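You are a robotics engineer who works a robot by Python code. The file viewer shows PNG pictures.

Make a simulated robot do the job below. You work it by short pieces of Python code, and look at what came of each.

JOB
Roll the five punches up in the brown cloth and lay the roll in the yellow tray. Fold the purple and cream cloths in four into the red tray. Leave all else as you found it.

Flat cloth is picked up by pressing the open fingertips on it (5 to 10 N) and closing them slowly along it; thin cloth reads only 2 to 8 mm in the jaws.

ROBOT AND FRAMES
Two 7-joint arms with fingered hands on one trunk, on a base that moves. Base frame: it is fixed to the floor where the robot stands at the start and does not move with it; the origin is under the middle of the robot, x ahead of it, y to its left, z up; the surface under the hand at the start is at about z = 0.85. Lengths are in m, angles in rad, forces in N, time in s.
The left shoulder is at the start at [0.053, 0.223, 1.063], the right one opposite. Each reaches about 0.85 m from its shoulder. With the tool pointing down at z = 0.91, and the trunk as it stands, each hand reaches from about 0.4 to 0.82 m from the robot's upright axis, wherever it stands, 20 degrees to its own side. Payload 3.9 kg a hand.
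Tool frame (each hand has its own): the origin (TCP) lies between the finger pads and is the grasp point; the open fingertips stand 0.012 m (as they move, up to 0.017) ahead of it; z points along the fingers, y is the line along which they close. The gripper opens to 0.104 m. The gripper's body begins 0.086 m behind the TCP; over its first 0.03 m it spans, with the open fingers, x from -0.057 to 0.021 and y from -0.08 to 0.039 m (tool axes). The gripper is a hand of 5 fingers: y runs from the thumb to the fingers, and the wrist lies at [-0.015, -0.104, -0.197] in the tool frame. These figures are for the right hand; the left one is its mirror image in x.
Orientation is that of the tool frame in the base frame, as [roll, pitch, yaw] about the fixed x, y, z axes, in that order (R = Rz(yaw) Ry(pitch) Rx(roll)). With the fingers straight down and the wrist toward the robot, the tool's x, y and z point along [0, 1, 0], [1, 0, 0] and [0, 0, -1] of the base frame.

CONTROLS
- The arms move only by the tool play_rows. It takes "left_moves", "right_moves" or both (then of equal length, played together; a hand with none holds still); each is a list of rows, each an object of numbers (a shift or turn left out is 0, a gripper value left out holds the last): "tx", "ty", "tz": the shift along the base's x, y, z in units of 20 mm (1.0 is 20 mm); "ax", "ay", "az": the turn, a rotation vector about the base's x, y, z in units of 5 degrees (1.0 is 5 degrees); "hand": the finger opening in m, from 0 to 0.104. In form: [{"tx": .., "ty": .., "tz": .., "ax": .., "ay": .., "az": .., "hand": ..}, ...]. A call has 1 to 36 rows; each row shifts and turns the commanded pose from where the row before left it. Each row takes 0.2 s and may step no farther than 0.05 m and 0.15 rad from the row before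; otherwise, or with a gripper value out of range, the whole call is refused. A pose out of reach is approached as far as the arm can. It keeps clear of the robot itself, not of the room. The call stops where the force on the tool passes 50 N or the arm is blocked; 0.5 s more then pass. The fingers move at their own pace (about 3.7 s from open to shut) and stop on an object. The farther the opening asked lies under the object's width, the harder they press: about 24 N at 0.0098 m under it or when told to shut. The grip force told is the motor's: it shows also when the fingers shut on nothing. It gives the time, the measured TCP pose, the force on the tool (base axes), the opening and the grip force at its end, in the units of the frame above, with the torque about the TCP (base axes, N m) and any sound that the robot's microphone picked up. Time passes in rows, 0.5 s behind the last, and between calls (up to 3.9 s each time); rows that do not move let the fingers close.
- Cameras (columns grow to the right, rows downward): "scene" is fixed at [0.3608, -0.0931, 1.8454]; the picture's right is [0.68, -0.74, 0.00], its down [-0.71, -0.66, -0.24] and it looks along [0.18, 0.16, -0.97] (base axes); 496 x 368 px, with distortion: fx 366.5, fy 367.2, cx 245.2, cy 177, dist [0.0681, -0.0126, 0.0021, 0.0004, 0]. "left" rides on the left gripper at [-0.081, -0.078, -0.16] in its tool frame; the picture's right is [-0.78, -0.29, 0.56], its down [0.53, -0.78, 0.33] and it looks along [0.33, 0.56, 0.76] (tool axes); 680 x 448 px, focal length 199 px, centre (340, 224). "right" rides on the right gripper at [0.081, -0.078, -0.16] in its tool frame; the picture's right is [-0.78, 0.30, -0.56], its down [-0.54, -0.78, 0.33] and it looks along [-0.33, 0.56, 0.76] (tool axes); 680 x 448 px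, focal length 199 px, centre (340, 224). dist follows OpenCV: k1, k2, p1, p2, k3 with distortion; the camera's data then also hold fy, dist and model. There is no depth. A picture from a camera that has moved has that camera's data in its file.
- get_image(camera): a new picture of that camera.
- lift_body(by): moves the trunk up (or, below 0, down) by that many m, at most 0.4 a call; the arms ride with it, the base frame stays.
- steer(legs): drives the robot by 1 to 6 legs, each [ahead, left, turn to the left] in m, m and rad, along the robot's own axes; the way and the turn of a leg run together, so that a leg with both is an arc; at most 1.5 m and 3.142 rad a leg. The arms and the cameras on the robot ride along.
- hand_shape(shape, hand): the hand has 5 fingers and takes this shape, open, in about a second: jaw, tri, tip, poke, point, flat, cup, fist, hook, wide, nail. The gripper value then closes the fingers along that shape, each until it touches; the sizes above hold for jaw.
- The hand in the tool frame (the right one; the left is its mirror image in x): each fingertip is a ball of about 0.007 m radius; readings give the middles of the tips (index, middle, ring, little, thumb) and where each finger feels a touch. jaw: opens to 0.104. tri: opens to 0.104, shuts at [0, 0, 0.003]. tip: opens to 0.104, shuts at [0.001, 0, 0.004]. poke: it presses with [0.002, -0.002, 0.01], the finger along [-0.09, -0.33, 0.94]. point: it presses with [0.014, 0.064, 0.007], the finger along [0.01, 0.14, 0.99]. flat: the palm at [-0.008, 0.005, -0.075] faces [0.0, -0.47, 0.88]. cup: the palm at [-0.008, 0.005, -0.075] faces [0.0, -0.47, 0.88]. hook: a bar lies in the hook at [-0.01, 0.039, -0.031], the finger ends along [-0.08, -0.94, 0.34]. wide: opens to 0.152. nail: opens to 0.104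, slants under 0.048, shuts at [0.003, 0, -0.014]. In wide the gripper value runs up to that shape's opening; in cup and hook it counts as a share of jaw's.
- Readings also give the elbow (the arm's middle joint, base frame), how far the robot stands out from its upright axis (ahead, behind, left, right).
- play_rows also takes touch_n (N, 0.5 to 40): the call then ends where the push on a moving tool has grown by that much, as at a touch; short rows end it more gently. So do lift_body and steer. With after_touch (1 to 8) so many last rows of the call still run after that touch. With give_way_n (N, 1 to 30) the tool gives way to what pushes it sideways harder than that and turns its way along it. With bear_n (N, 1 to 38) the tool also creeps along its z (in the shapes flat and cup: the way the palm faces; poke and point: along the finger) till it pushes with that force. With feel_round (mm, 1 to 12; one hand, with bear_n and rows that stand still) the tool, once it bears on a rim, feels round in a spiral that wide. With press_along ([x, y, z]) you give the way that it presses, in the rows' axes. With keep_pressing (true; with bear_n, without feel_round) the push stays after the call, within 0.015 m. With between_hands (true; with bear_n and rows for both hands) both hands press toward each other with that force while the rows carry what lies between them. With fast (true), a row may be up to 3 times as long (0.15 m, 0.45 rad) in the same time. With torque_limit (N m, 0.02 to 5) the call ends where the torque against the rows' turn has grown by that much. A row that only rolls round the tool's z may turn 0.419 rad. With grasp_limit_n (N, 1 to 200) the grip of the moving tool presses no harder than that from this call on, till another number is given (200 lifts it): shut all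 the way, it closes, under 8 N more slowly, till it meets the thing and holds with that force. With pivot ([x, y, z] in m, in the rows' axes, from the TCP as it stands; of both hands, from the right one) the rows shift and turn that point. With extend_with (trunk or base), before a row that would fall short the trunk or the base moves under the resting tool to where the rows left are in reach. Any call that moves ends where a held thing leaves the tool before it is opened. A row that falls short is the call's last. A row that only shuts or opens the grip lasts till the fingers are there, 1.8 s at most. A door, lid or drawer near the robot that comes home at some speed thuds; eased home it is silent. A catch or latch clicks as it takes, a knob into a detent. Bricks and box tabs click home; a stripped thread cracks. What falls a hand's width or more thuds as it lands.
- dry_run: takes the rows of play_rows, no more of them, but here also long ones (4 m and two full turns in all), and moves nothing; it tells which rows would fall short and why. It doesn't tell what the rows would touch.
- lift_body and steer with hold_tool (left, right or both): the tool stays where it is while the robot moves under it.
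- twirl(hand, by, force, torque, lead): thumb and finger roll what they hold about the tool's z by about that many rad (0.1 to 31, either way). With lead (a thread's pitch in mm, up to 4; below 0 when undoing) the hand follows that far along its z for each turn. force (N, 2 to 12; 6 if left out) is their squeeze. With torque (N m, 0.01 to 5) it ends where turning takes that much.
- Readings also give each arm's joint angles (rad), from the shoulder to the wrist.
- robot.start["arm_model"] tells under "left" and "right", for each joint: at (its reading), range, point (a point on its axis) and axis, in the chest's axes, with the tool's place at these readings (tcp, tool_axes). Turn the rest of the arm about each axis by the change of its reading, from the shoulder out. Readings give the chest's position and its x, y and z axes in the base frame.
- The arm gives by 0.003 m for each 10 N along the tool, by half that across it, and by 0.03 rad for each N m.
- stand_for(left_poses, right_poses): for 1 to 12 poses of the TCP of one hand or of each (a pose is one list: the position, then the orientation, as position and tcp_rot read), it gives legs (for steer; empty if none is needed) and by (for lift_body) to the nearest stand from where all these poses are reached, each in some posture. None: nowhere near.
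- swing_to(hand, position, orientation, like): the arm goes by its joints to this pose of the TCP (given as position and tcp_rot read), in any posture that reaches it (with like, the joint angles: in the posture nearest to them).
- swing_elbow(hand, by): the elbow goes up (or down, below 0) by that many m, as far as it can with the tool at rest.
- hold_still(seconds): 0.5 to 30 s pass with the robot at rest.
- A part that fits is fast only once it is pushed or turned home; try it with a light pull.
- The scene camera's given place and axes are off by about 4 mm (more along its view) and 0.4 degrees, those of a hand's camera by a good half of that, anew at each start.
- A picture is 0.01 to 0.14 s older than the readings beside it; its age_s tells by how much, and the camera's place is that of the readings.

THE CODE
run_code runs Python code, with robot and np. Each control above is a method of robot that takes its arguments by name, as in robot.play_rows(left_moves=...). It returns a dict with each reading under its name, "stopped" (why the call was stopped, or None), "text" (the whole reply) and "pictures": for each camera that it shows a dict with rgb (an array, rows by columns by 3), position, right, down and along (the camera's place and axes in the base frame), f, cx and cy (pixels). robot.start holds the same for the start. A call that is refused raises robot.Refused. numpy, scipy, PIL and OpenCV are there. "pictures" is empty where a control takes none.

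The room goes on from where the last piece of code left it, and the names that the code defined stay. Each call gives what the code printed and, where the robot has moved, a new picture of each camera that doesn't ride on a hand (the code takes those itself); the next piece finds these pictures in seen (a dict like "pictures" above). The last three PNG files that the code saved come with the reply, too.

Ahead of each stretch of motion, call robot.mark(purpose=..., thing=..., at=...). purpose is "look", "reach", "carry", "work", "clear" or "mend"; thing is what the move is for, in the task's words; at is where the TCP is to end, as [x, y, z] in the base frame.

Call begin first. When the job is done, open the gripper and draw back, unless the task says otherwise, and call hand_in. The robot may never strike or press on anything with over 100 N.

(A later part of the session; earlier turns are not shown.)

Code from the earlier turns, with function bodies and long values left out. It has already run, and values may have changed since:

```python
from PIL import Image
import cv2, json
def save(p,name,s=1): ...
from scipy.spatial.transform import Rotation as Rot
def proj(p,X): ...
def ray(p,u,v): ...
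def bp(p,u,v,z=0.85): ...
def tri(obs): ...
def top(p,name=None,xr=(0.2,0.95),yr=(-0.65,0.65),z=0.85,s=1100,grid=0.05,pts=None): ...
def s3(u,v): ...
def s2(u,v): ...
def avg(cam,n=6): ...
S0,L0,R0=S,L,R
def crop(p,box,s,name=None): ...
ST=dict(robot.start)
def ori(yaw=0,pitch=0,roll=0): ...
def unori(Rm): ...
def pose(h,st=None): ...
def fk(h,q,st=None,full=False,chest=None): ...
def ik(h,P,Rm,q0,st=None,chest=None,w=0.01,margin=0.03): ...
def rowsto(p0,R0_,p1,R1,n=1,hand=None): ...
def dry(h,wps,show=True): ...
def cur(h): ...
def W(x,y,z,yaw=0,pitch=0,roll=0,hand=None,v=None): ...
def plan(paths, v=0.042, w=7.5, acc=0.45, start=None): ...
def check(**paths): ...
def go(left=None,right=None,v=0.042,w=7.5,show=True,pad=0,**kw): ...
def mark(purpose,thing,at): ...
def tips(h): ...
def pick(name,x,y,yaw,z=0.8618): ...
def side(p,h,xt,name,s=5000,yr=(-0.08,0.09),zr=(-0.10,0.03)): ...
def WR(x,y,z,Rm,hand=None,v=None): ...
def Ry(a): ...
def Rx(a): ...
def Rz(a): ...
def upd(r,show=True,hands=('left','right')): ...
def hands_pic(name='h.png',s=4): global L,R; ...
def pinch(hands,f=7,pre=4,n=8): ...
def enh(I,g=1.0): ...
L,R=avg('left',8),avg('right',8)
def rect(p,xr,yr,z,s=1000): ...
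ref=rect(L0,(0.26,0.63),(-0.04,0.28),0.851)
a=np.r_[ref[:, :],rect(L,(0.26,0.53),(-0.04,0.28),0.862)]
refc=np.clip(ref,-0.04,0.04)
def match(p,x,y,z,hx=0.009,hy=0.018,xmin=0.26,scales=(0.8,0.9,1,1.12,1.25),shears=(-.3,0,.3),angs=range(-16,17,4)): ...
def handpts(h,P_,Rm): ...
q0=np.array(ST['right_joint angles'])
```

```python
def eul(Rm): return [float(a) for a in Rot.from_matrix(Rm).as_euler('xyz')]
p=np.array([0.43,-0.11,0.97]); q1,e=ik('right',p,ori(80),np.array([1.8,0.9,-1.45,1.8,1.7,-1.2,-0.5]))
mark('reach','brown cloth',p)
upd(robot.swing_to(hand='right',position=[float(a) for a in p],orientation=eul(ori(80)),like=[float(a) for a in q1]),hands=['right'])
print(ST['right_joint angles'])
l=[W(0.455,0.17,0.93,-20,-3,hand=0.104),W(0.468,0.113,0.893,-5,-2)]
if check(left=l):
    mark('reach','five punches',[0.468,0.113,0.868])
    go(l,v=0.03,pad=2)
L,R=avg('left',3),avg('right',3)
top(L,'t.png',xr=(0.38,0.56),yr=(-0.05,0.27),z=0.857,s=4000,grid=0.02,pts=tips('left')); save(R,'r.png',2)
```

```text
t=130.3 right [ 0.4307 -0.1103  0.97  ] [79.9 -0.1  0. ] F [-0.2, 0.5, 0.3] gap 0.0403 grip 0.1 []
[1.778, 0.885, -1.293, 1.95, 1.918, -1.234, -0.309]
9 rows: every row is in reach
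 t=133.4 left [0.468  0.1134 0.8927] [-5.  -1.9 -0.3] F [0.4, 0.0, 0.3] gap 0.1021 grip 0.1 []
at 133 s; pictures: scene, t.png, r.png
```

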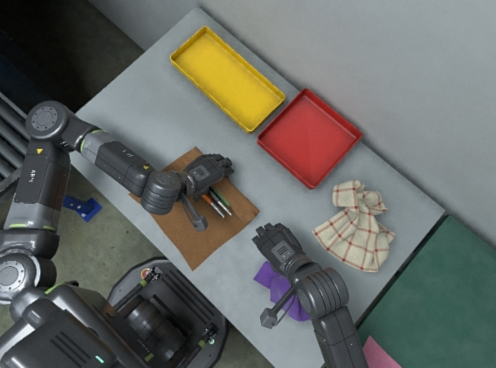

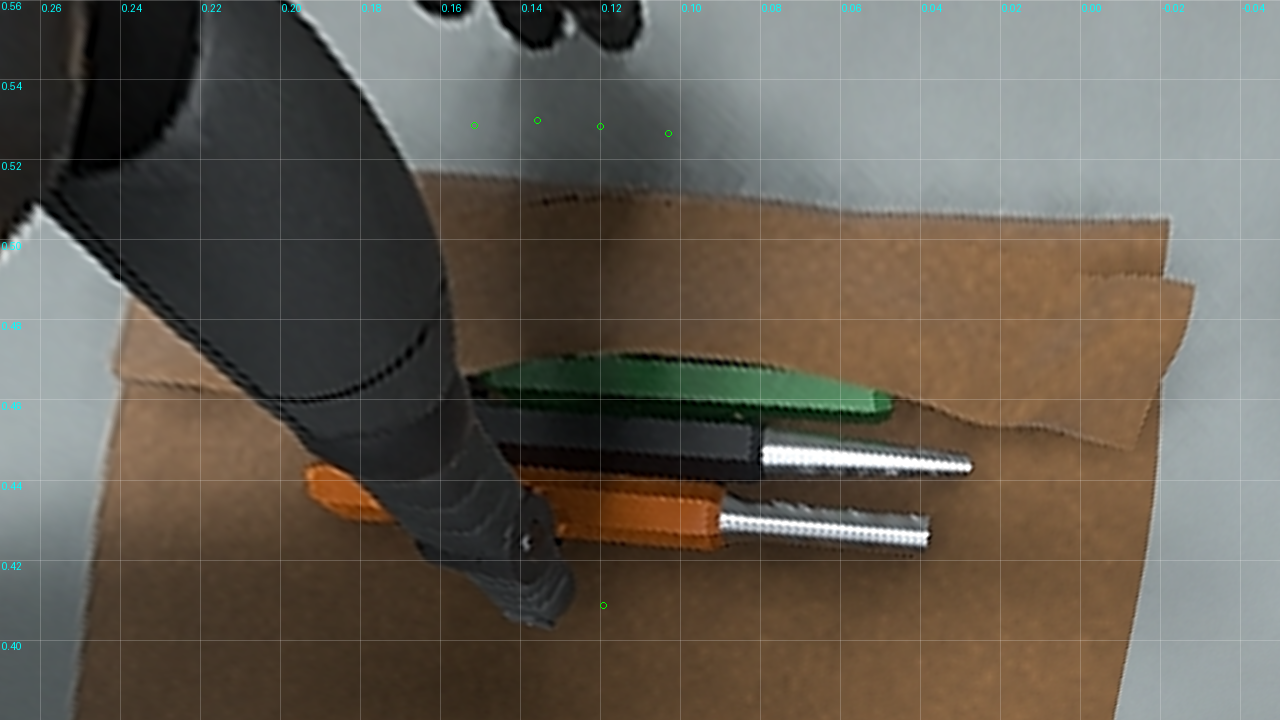

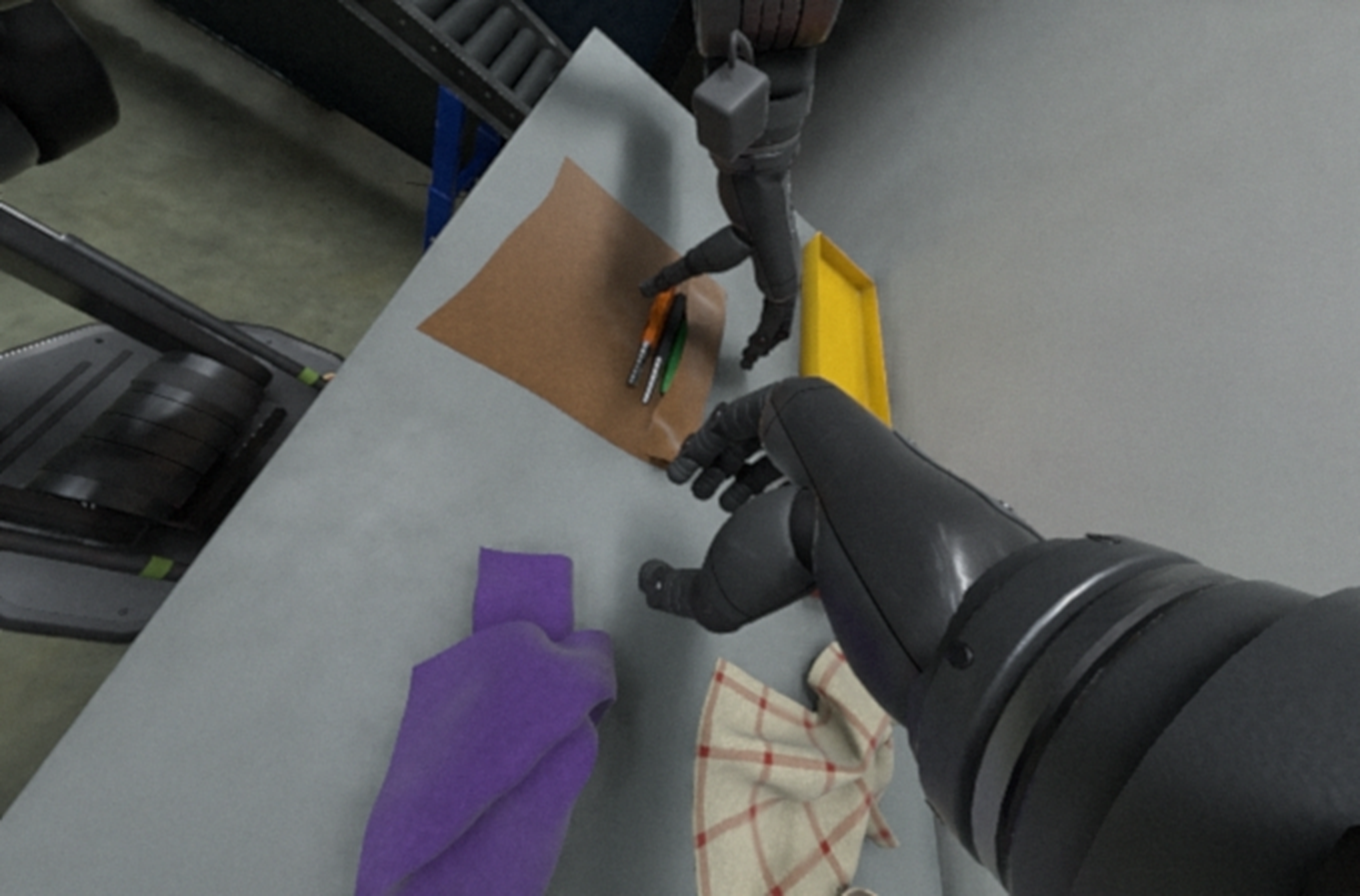

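```python
mark('work','five punches',[0.488,0.111,0.866])
r=go([W(0.468,0.112,0.8665,-5,-2,v=0.01)],touch_n=3)
if not r['stopped']:
    rows=[dict(hand=round(g,4),tx=0.005) for g in np.arange(0.099,0.087,-0.004)]+[dict(hand=round(g,4),tx=0.095,ty=-0.008) for g in np.arange(0.086,0.045,-0.004)]+[dict(),dict()]
    upd(robot.play_rows(left_moves=rows,grasp_limit_n=12),hands=['left'])
    print(ST['left_fingertips'])
L,R=avg('left',3),avg('right',3)
top(L,'t.png',xr=(0.38,0.56),yr=(-0.05,0.27),z=0.857,s=4000,grid=0.02,pts=tips('left')); enh(crop(R,(270,100,410,250),7)).save('r.png')
```

```text
t=134.9 left [0.4684 0.1125 0.8663] [-5.  -2.1  0.1] F [0.4, -0.1, 0.0] gap 0.1021 grip 0.2 []
 t=139.7 left [0.4897 0.1099 0.8669] [-5.  -2.2  0.1] F [-0.7, -0.1, 0.9] gap 0.0743 grip 6.1 [('left_touch', [None, None, None, None, [-0.0002, -0.0397, 0.0054]])]
[[-0.0065, 0.0441, 0.0033], [0.0116, 0.045, 0.0034], [0.0268, 0.0409, 0.0005], [0.0418, 0.0419, -0.0118], [-0.0006, -0.0461, 0.0022]]
at 142 s; pictures: scene, t.png, r.png
```

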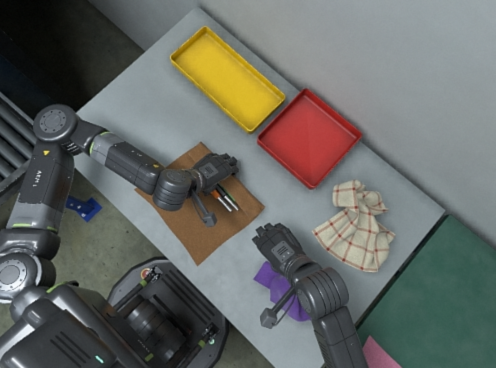

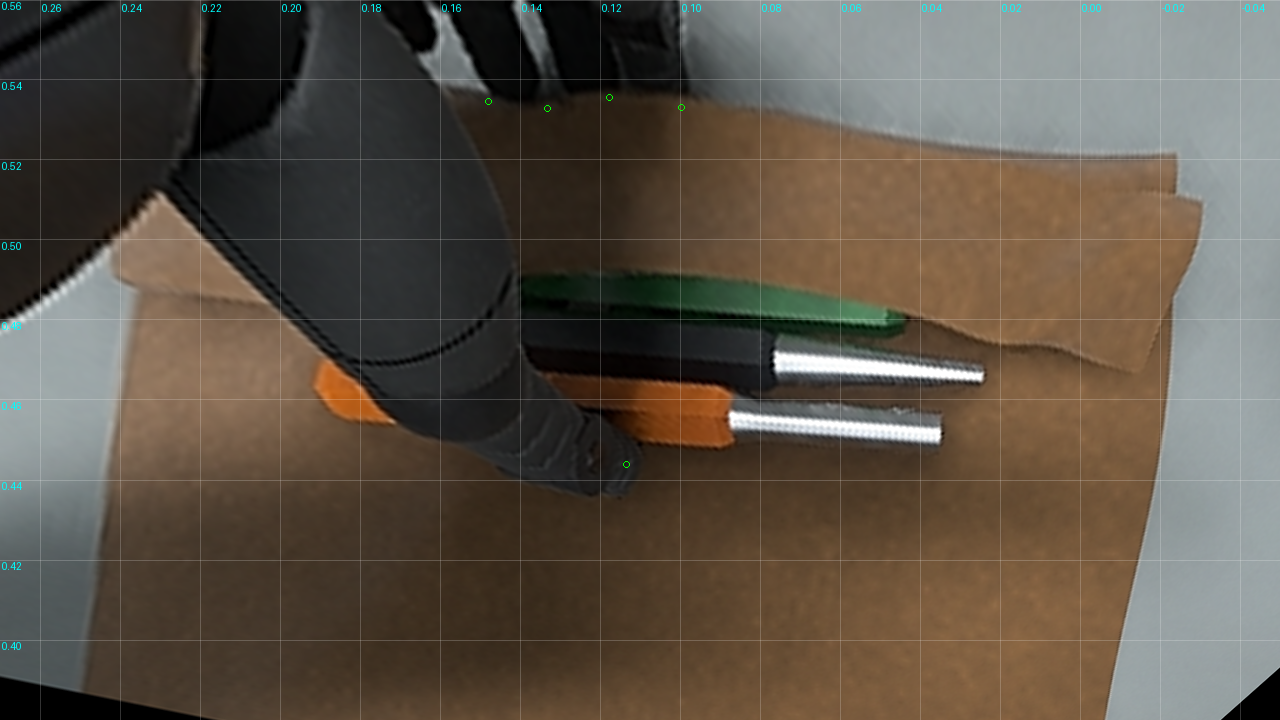

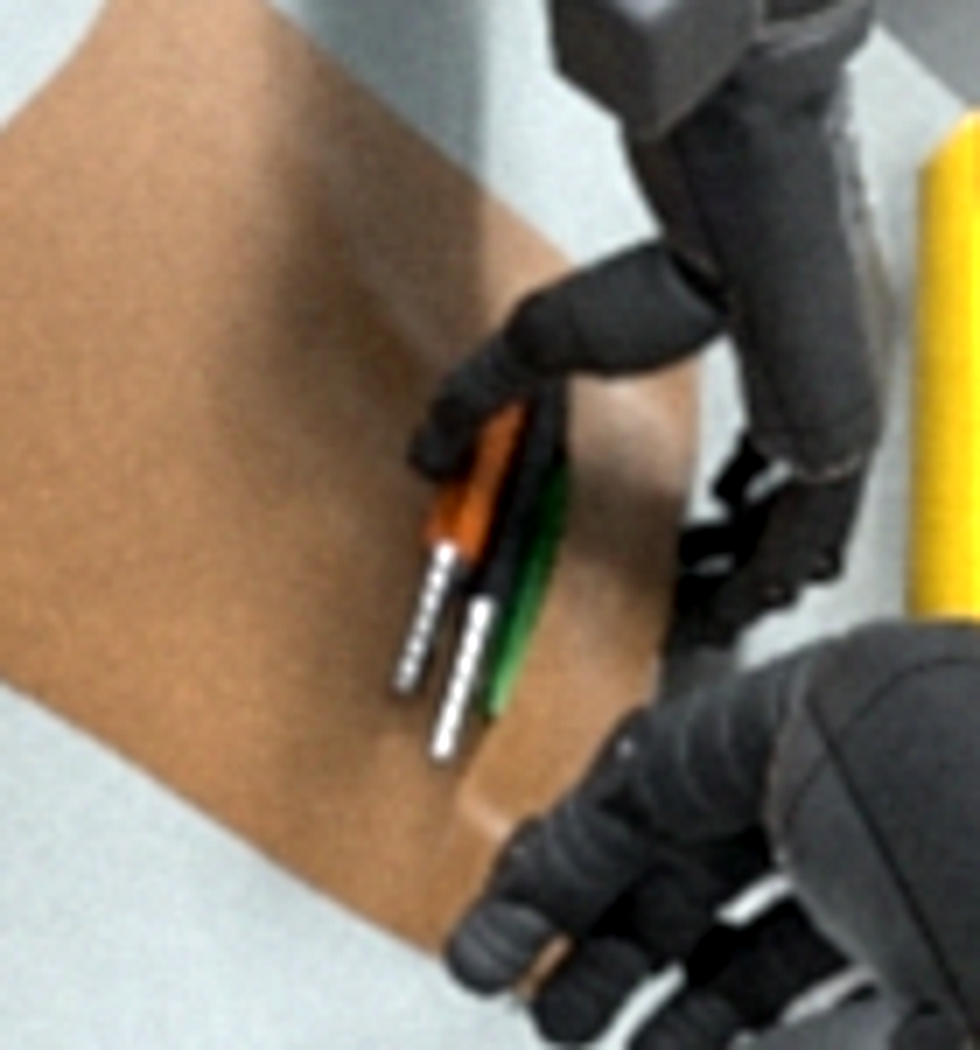

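```python
rows=[dict(hand=0.034,tz=0.07) for i in range(7)]+[dict(hand=0.034,tz=0.001) for i in range(3)]
upd(robot.play_rows(left_moves=rows,grasp_limit_n=10),hands=['left'])
print(ST['left_fingertips'])
L,R=avg('left',3),avg('right',3)
top(L,'t.png',xr=(0.38,0.56),yr=(-0.05,0.27),z=0.857,s=4000,grid=0.02,pts=tips('left')); enh(crop(R,(270,100,410,250),7)).save('r.png')
```

```text
t=146.9 left [0.4897 0.1096 0.8769] [-5.1 -2.1  0.1] F [0.5, -0.1, 0.7] gap 0.0386 grip 0.0 []
[[-0.0051, 0.0223, 0.0024], [0.0111, 0.0292, 0.0035], [0.0266, 0.0245, 0.0006], [0.0423, 0.0258, -0.0117], [-0.0013, -0.0191, 0.0012]]
at 149 s; pictures: scene, t.png, r.png
```

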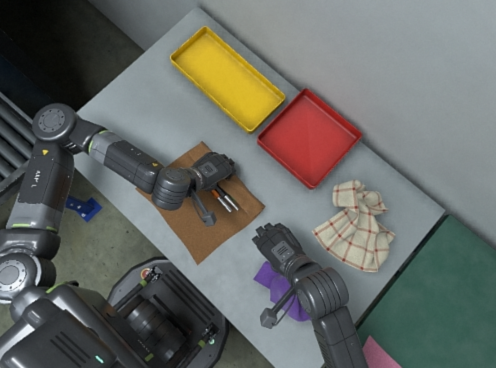

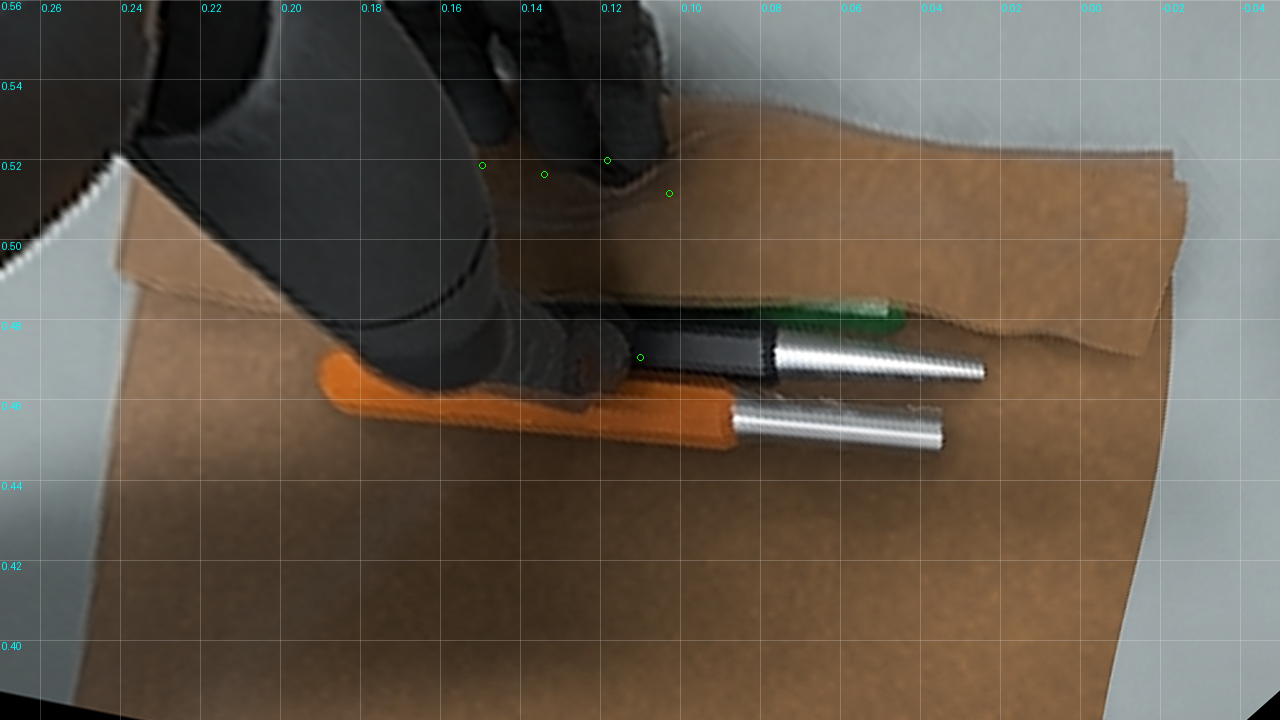

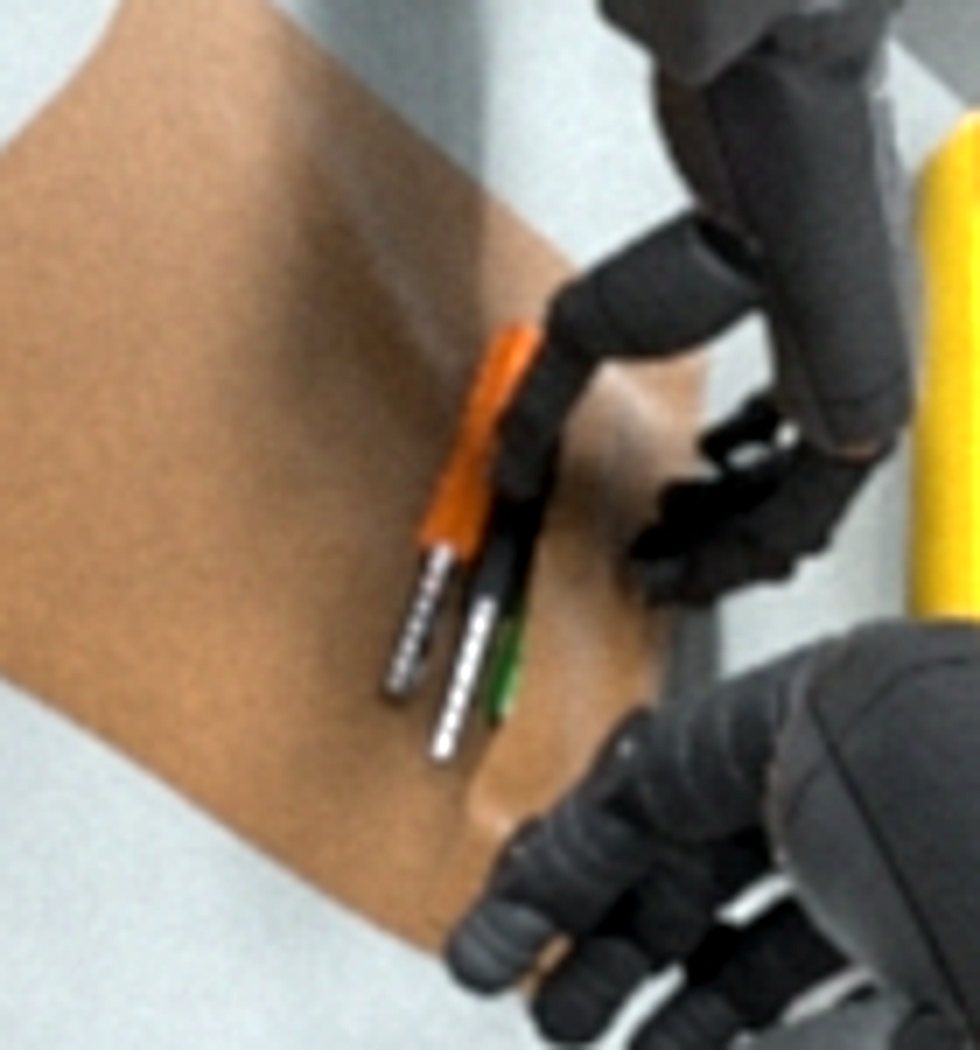

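```python
mark('mend','brown cloth',[0.506,0.108,0.878])
c=cur('left')
rows=[dict(tx=0.08,ay=0.8,tz=0.045),dict(tx=0.08,ay=0.8,tz=0.045),dict(tx=0.06,ay=0.6,tz=0.03,hand=0.0)]+[dict(tx=0.11,ty=-0.01,tz=-0.012,hand=0.0) for i in range(6)]+[dict(hand=0.0)]
upd(robot.play_rows(left_moves=rows,grasp_limit_n=200),hands=['left'])
print(ST['left_fingertips'])
L,R=avg('left',3),avg('right',3)
top(L,'t.png',xr=(0.38,0.56),yr=(-0.05,0.27),z=0.865,s=4000,grid=0.02,pts=tips('left')); enh(crop(R,(270,100,410,250),7)).save('r.png')
```

```text
t=151.2 left [0.5075 0.1084 0.8785] [-5.1  9.  -0.7] F [0.5, 0.3, 1.5] gap 0.0 grip 24.3 []
[[-0.0051, 0.003, 0.0038], [0.0127, 0.0015, 0.0024], [0.0275, -0.0002, 0.0005], [0.0428, 0.002, -0.0121], [0.0029, -0.0029, 0.0024]]
at 152 s; pictures: scene, t.png, r.png
```

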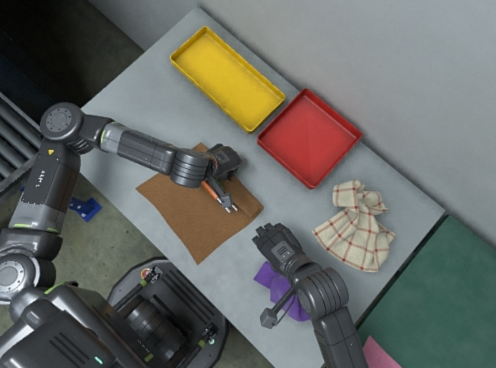

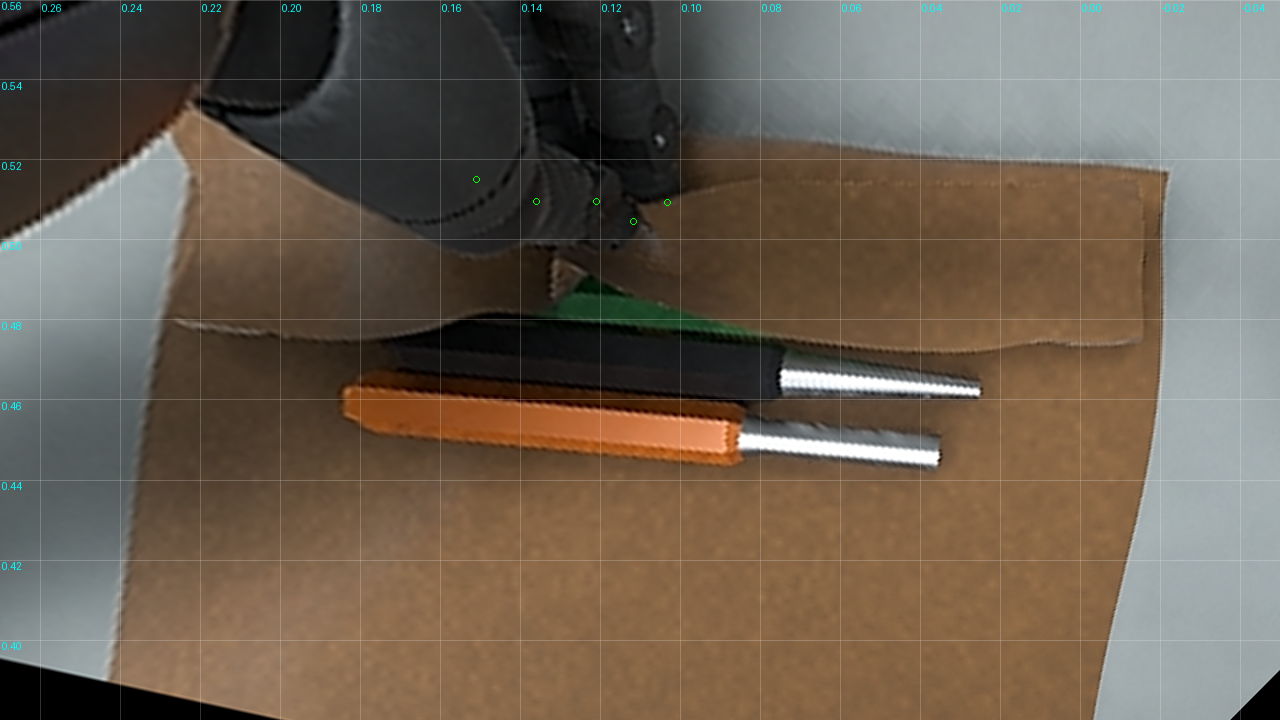

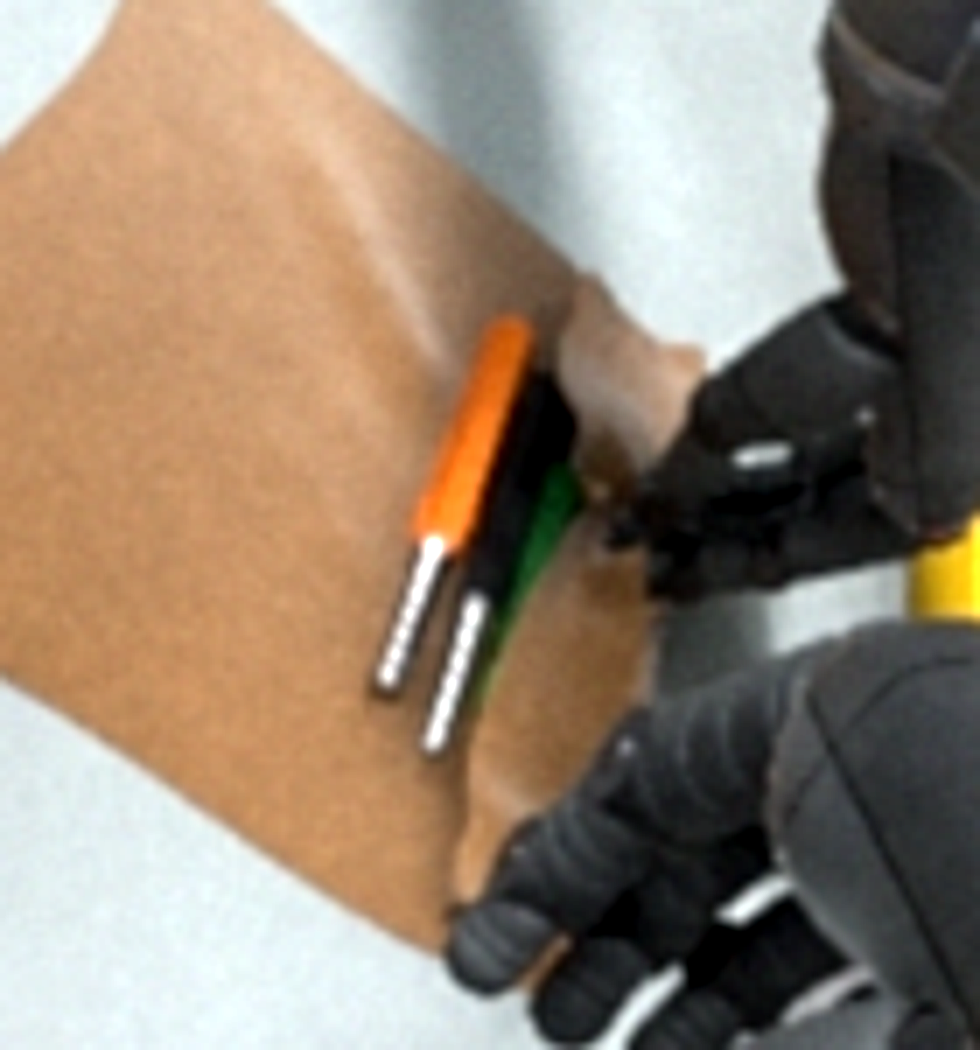

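```python
mark('mend','brown cloth',[0.495,0.108,0.91])
go([W(0.497,0.108,0.908,-5,0,v=0.01)])
L,R=avg('left',3),avg('right',3)
save(L,'l.png',2); enh(crop(R,(270,100,410,250),7)).save('r.png')
```

```text
t=153.6 left [0.4968 0.1082 0.9081] [-5.   0.1 -0.3] F [0.3, 0.1, -0.2] gap 0.0 grip 24.1 []
at 154 s; pictures: scene, l.png, r.png
```

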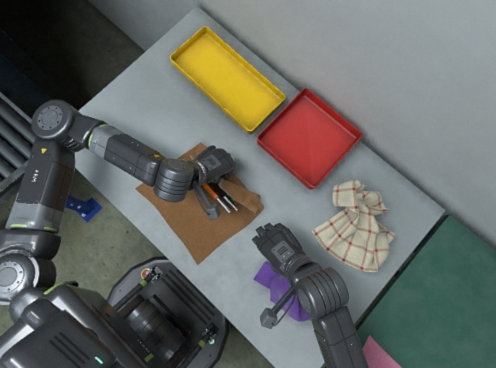

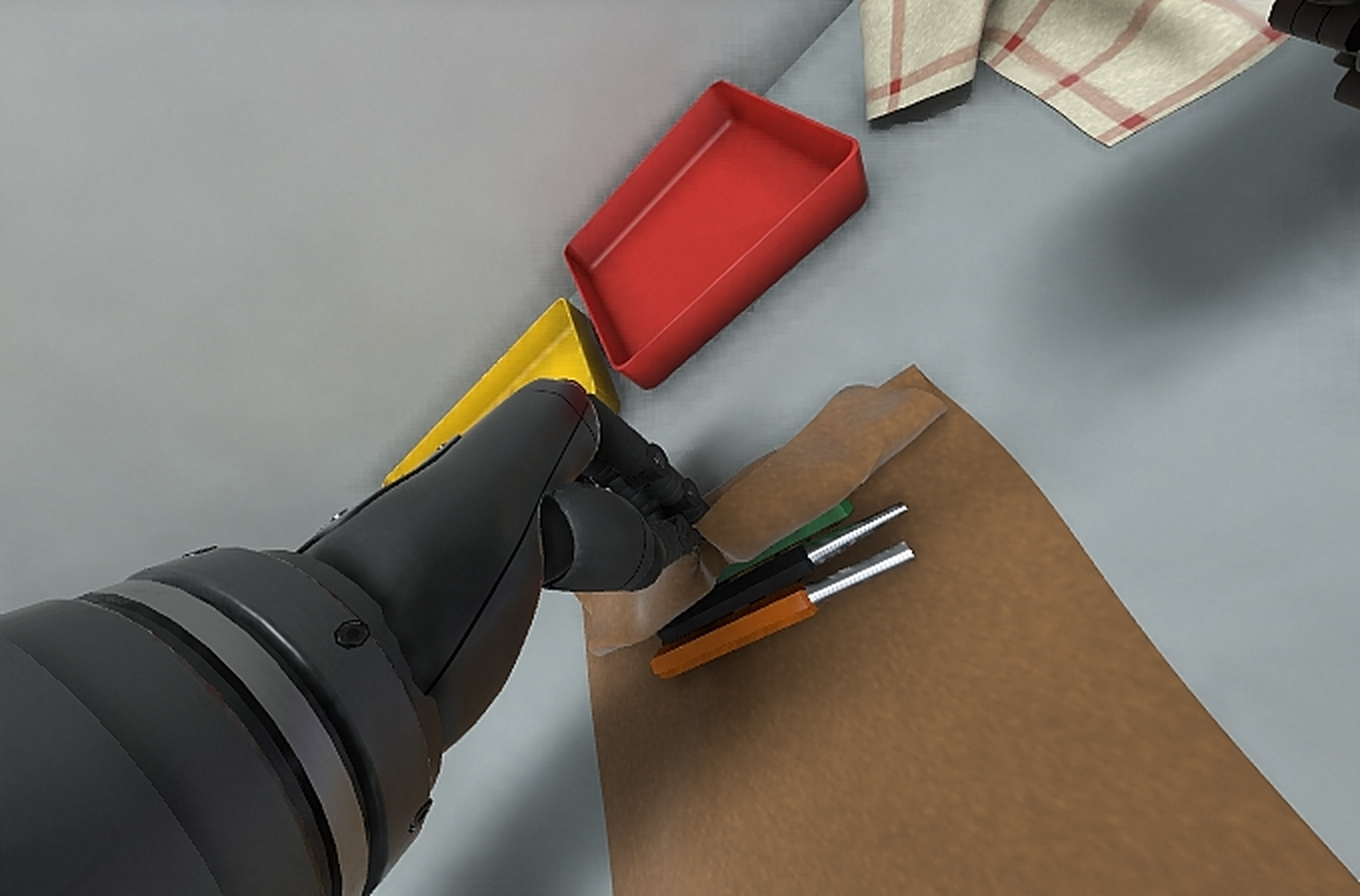

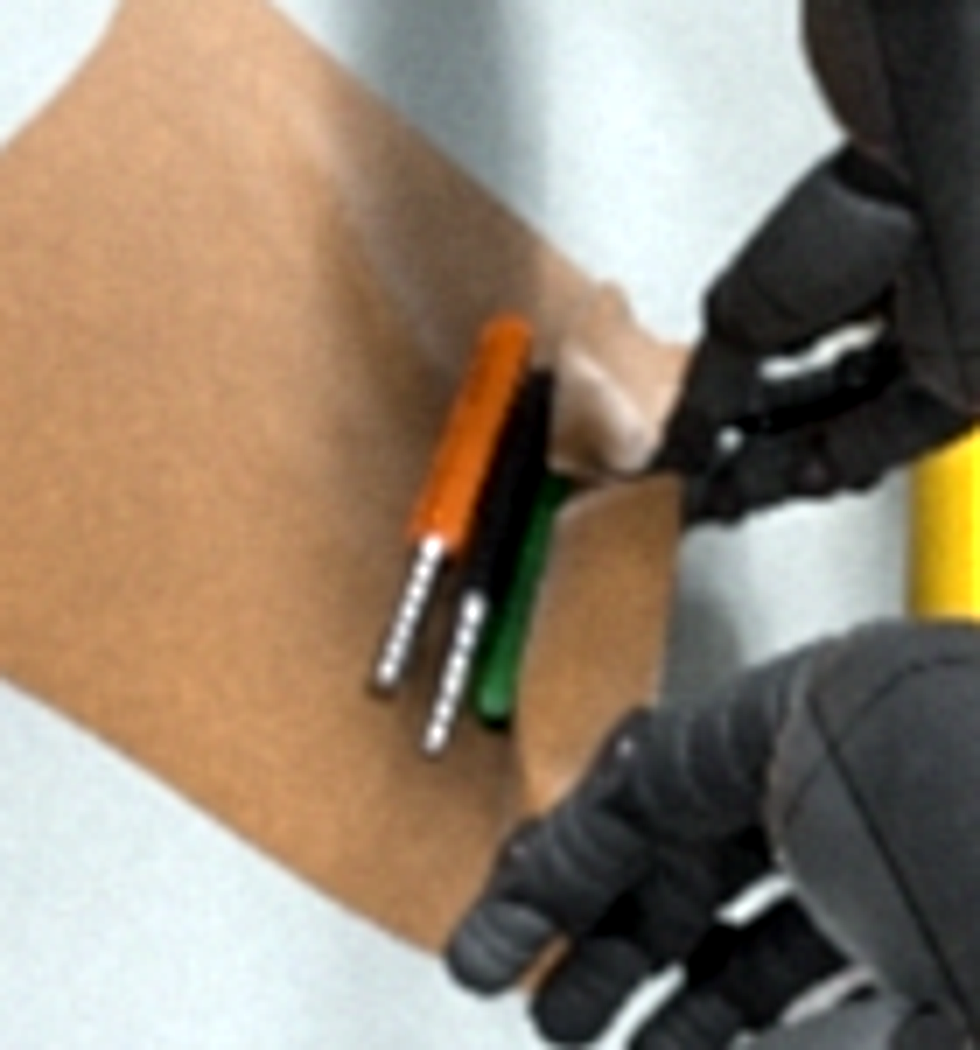

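```python
go([W(0.478,0.110,0.932,-8,-18,v=0.012)])
L,R=avg('left',3),avg('right',3)
save(L,'l.png',2); enh(crop(R,(270,100,410,250),7)).save('r.png')
S=avg('scene',2); crop(S,(110,90,310,290),5,'s.png')
```

```text
t=155.4 left [0.4775 0.1101 0.9316] [ -8.  -18.3   0.1] F [0.4, 0.1, -0.2] gap 0.0 grip 24.3 []
at 156 s; pictures: scene, l.png, r.png, s.png
```

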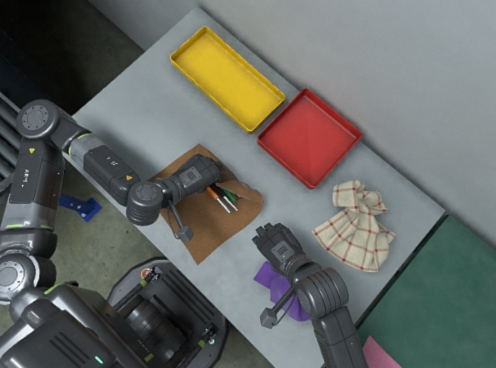

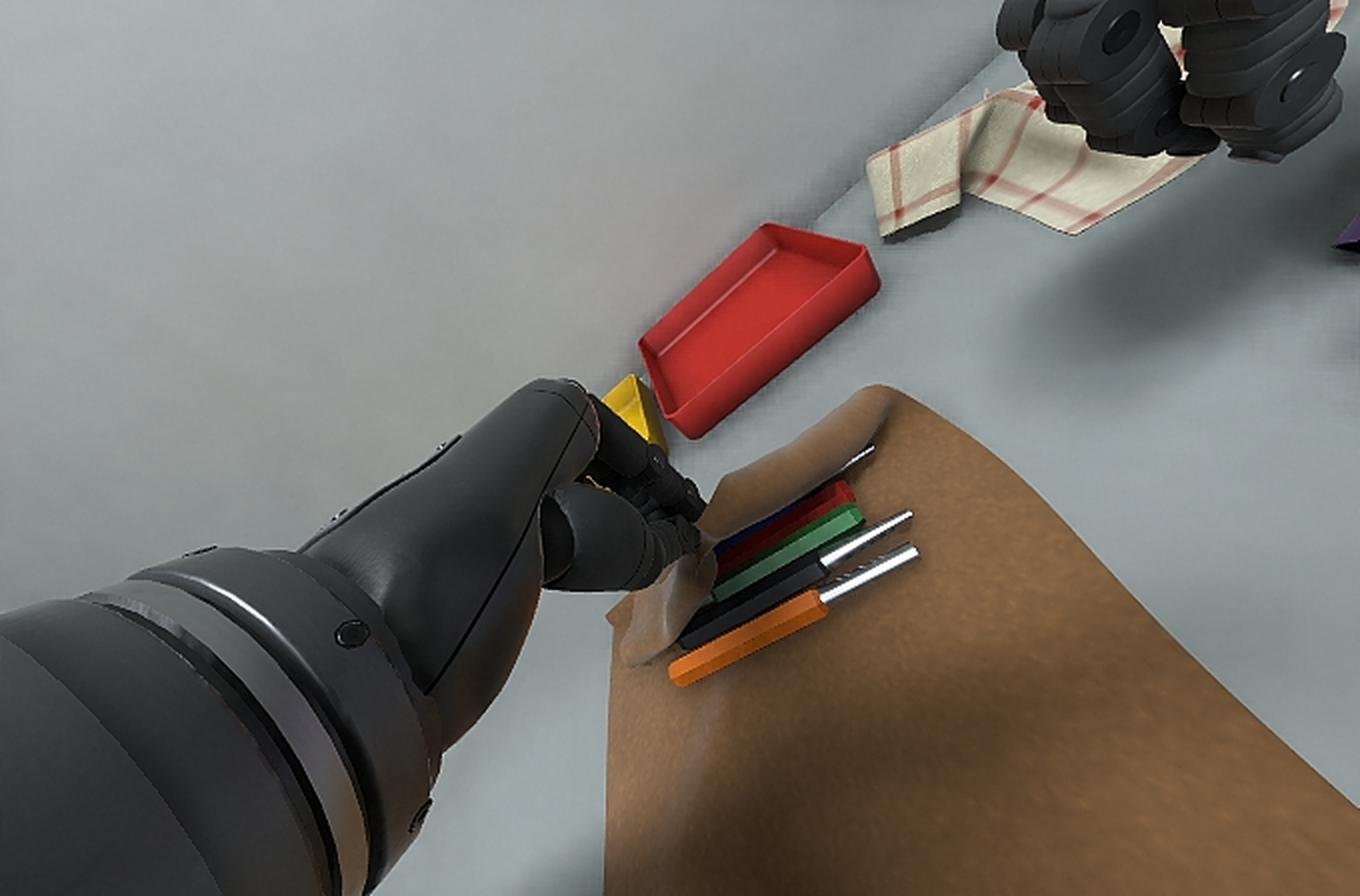

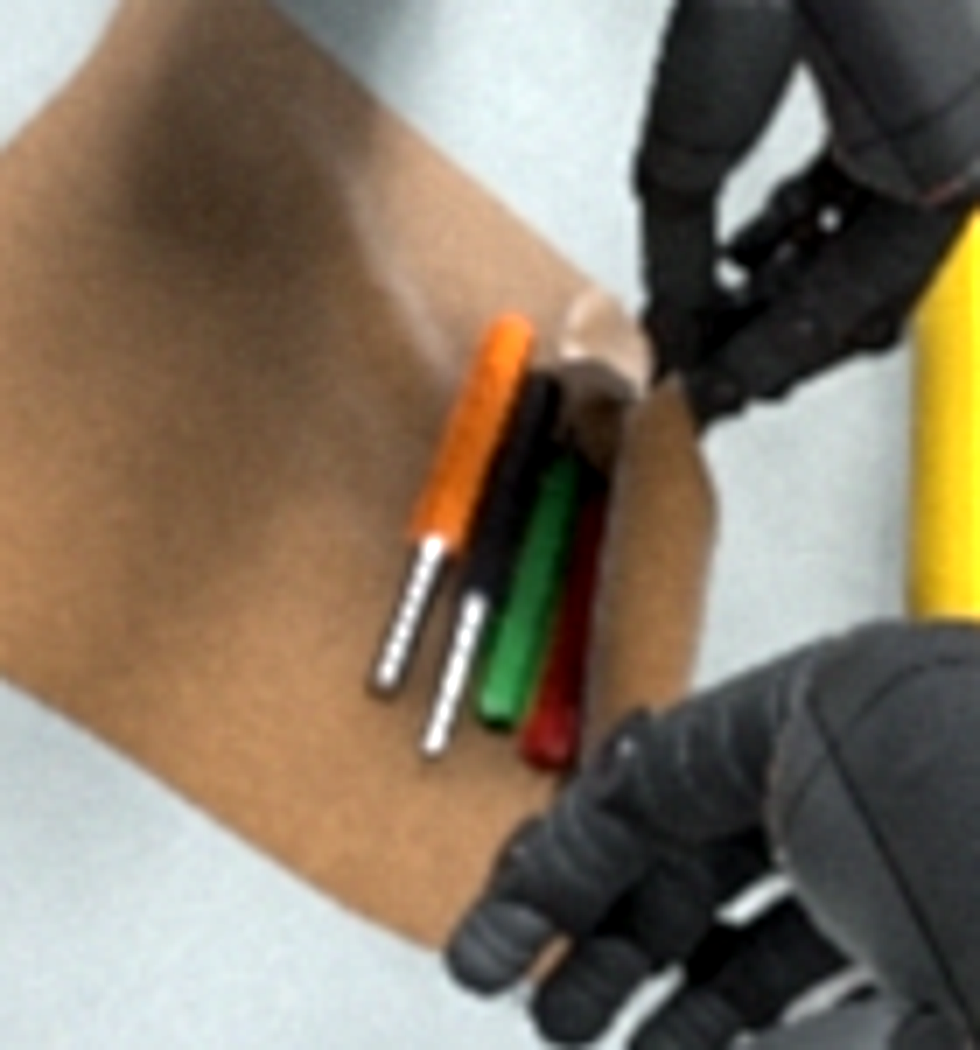

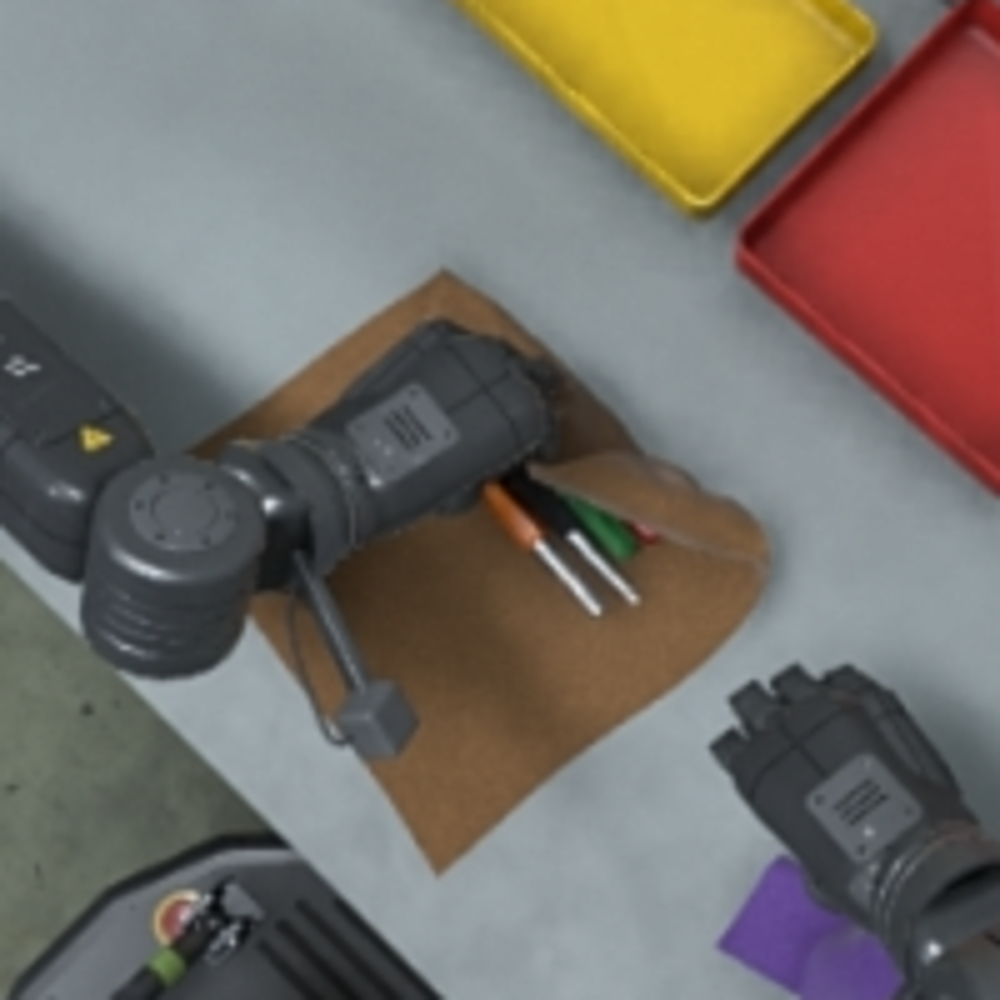

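```python
l=[W(0.515,0.108,0.905,-6,-10,v=0.015),W(0.555,0.106,0.878,-5,-3,v=0.015),W(0.586,0.104,0.868,-5,0,v=0.01)]
mark('mend','brown cloth',[0.586,0.104,0.868])
go(l)
L,R=avg('left',3),avg('right',3)
save(L,'l.png',2)
S=avg('scene',2); top(S,'s.png',xr=(0.24,0.66),yr=(-0.08,0.32),z=0.855,s=2400,grid=0.02,pts=tips('left'))
```

```text
t=158.6 left [0.5865 0.1039 0.8676] [-5.1  0.2 -0.1] F [0.2, 0.0, -0.2] gap 0.0 grip 24.4 []
at 159 s; pictures: scene, l.png, s.png
```

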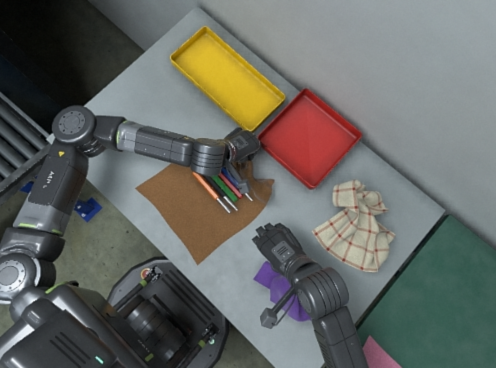

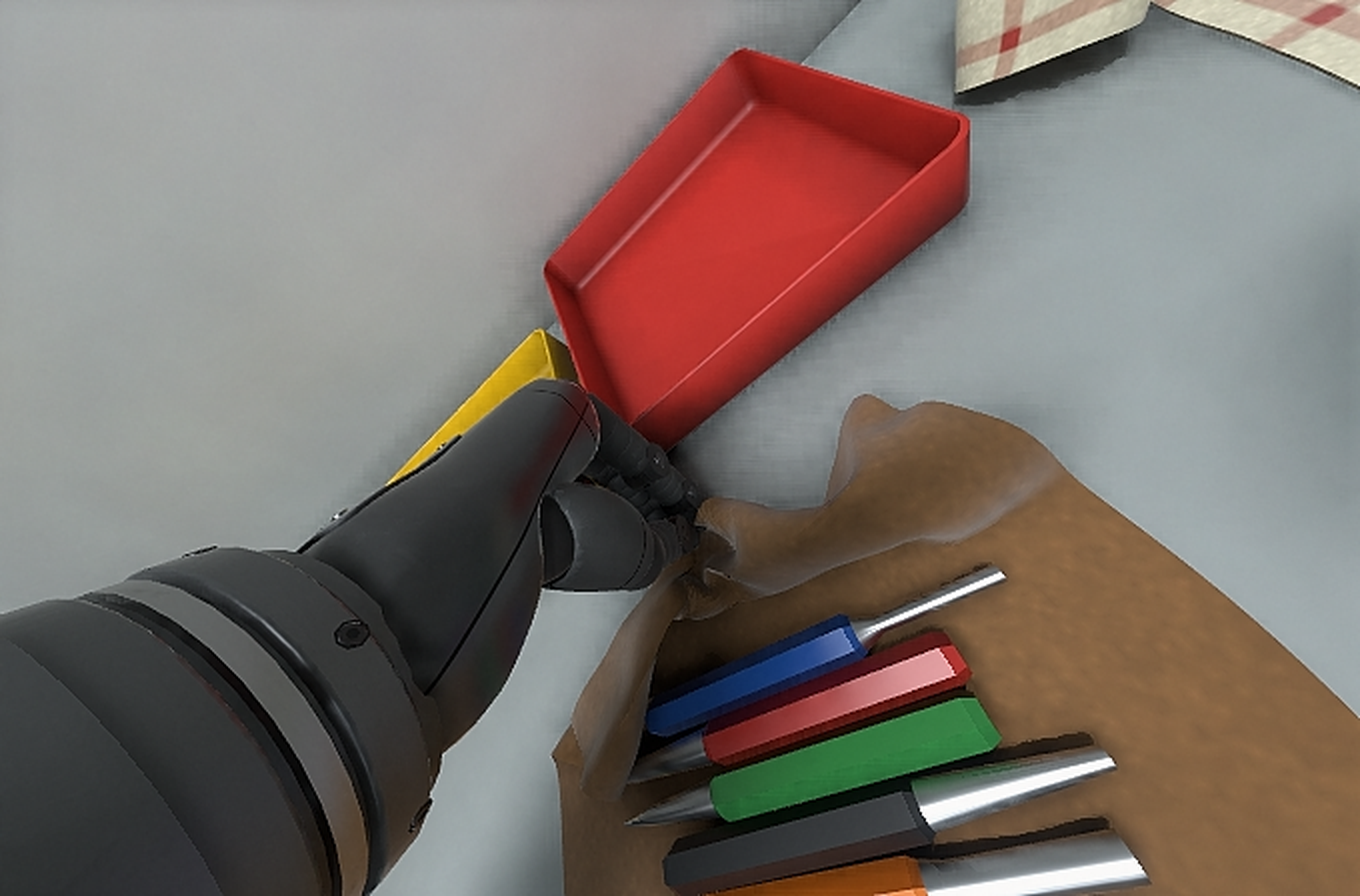

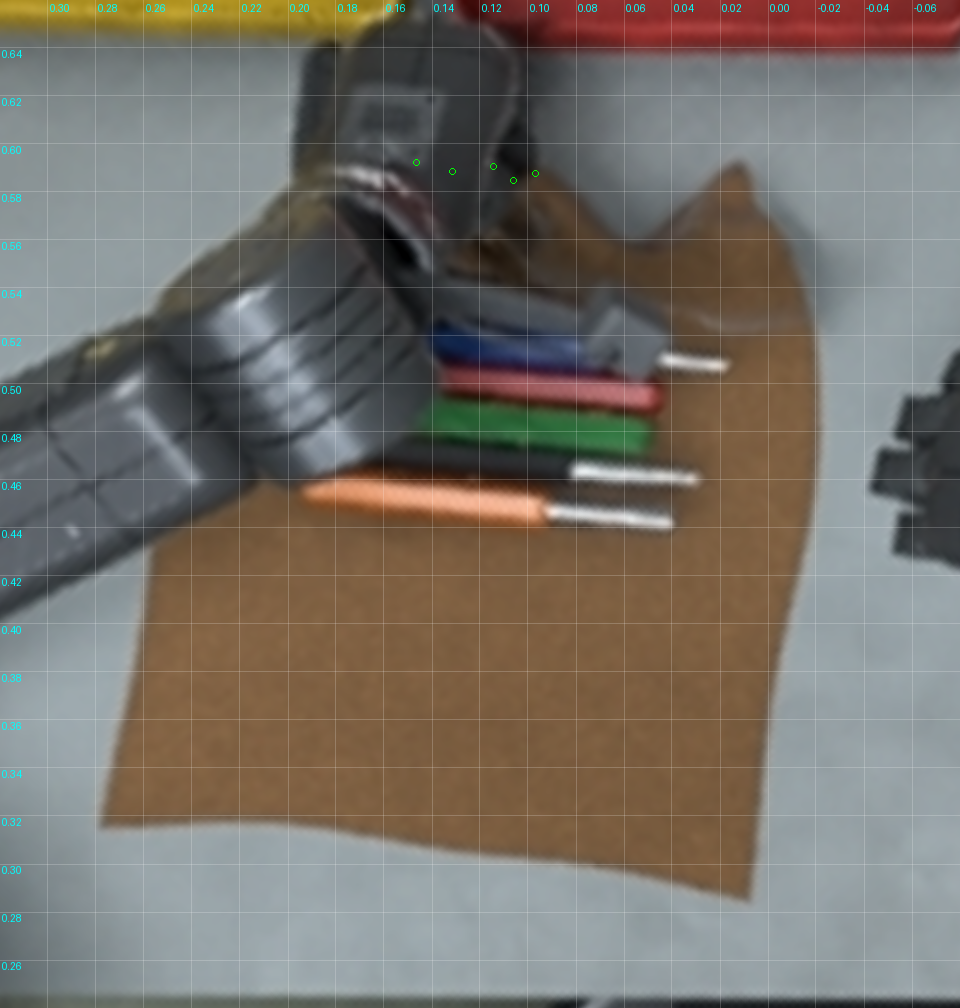

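```python
mark('mend','brown cloth',[0.56,0.25,0.93])
upd(robot.play_rows(left_moves=[dict(hand=0.016,tx=-0.05),dict(hand=0.016,tx=-0.05),dict(hand=0.02,tz=0.1)]),show=False)
l=[W(0.582,0.11,0.90,-12,v=0.015,hand=0.034),W(0.565,0.24,0.94,-75)]
go(l)
L,R=avg('left',3),avg('right',3)
save(L,'l.png',2)
S=avg('scene',2)
kw=dict(xr=(0.40,0.66),yr=(-0.08,0.32),z=0.853,s=3000,grid=0.02,pts=tips('left'))
top(S,'s.png',**kw); top(L,'t.png',**kw)
```

```text
t=162.8 left [0.5651 0.2401 0.9399] [-75.   -0.1  -0.2] F [0.4, -0.1, -0.3] gap 0.0342 grip 0.0 []
at 163 s; pictures: scene, l.png, s.png, t.png
```

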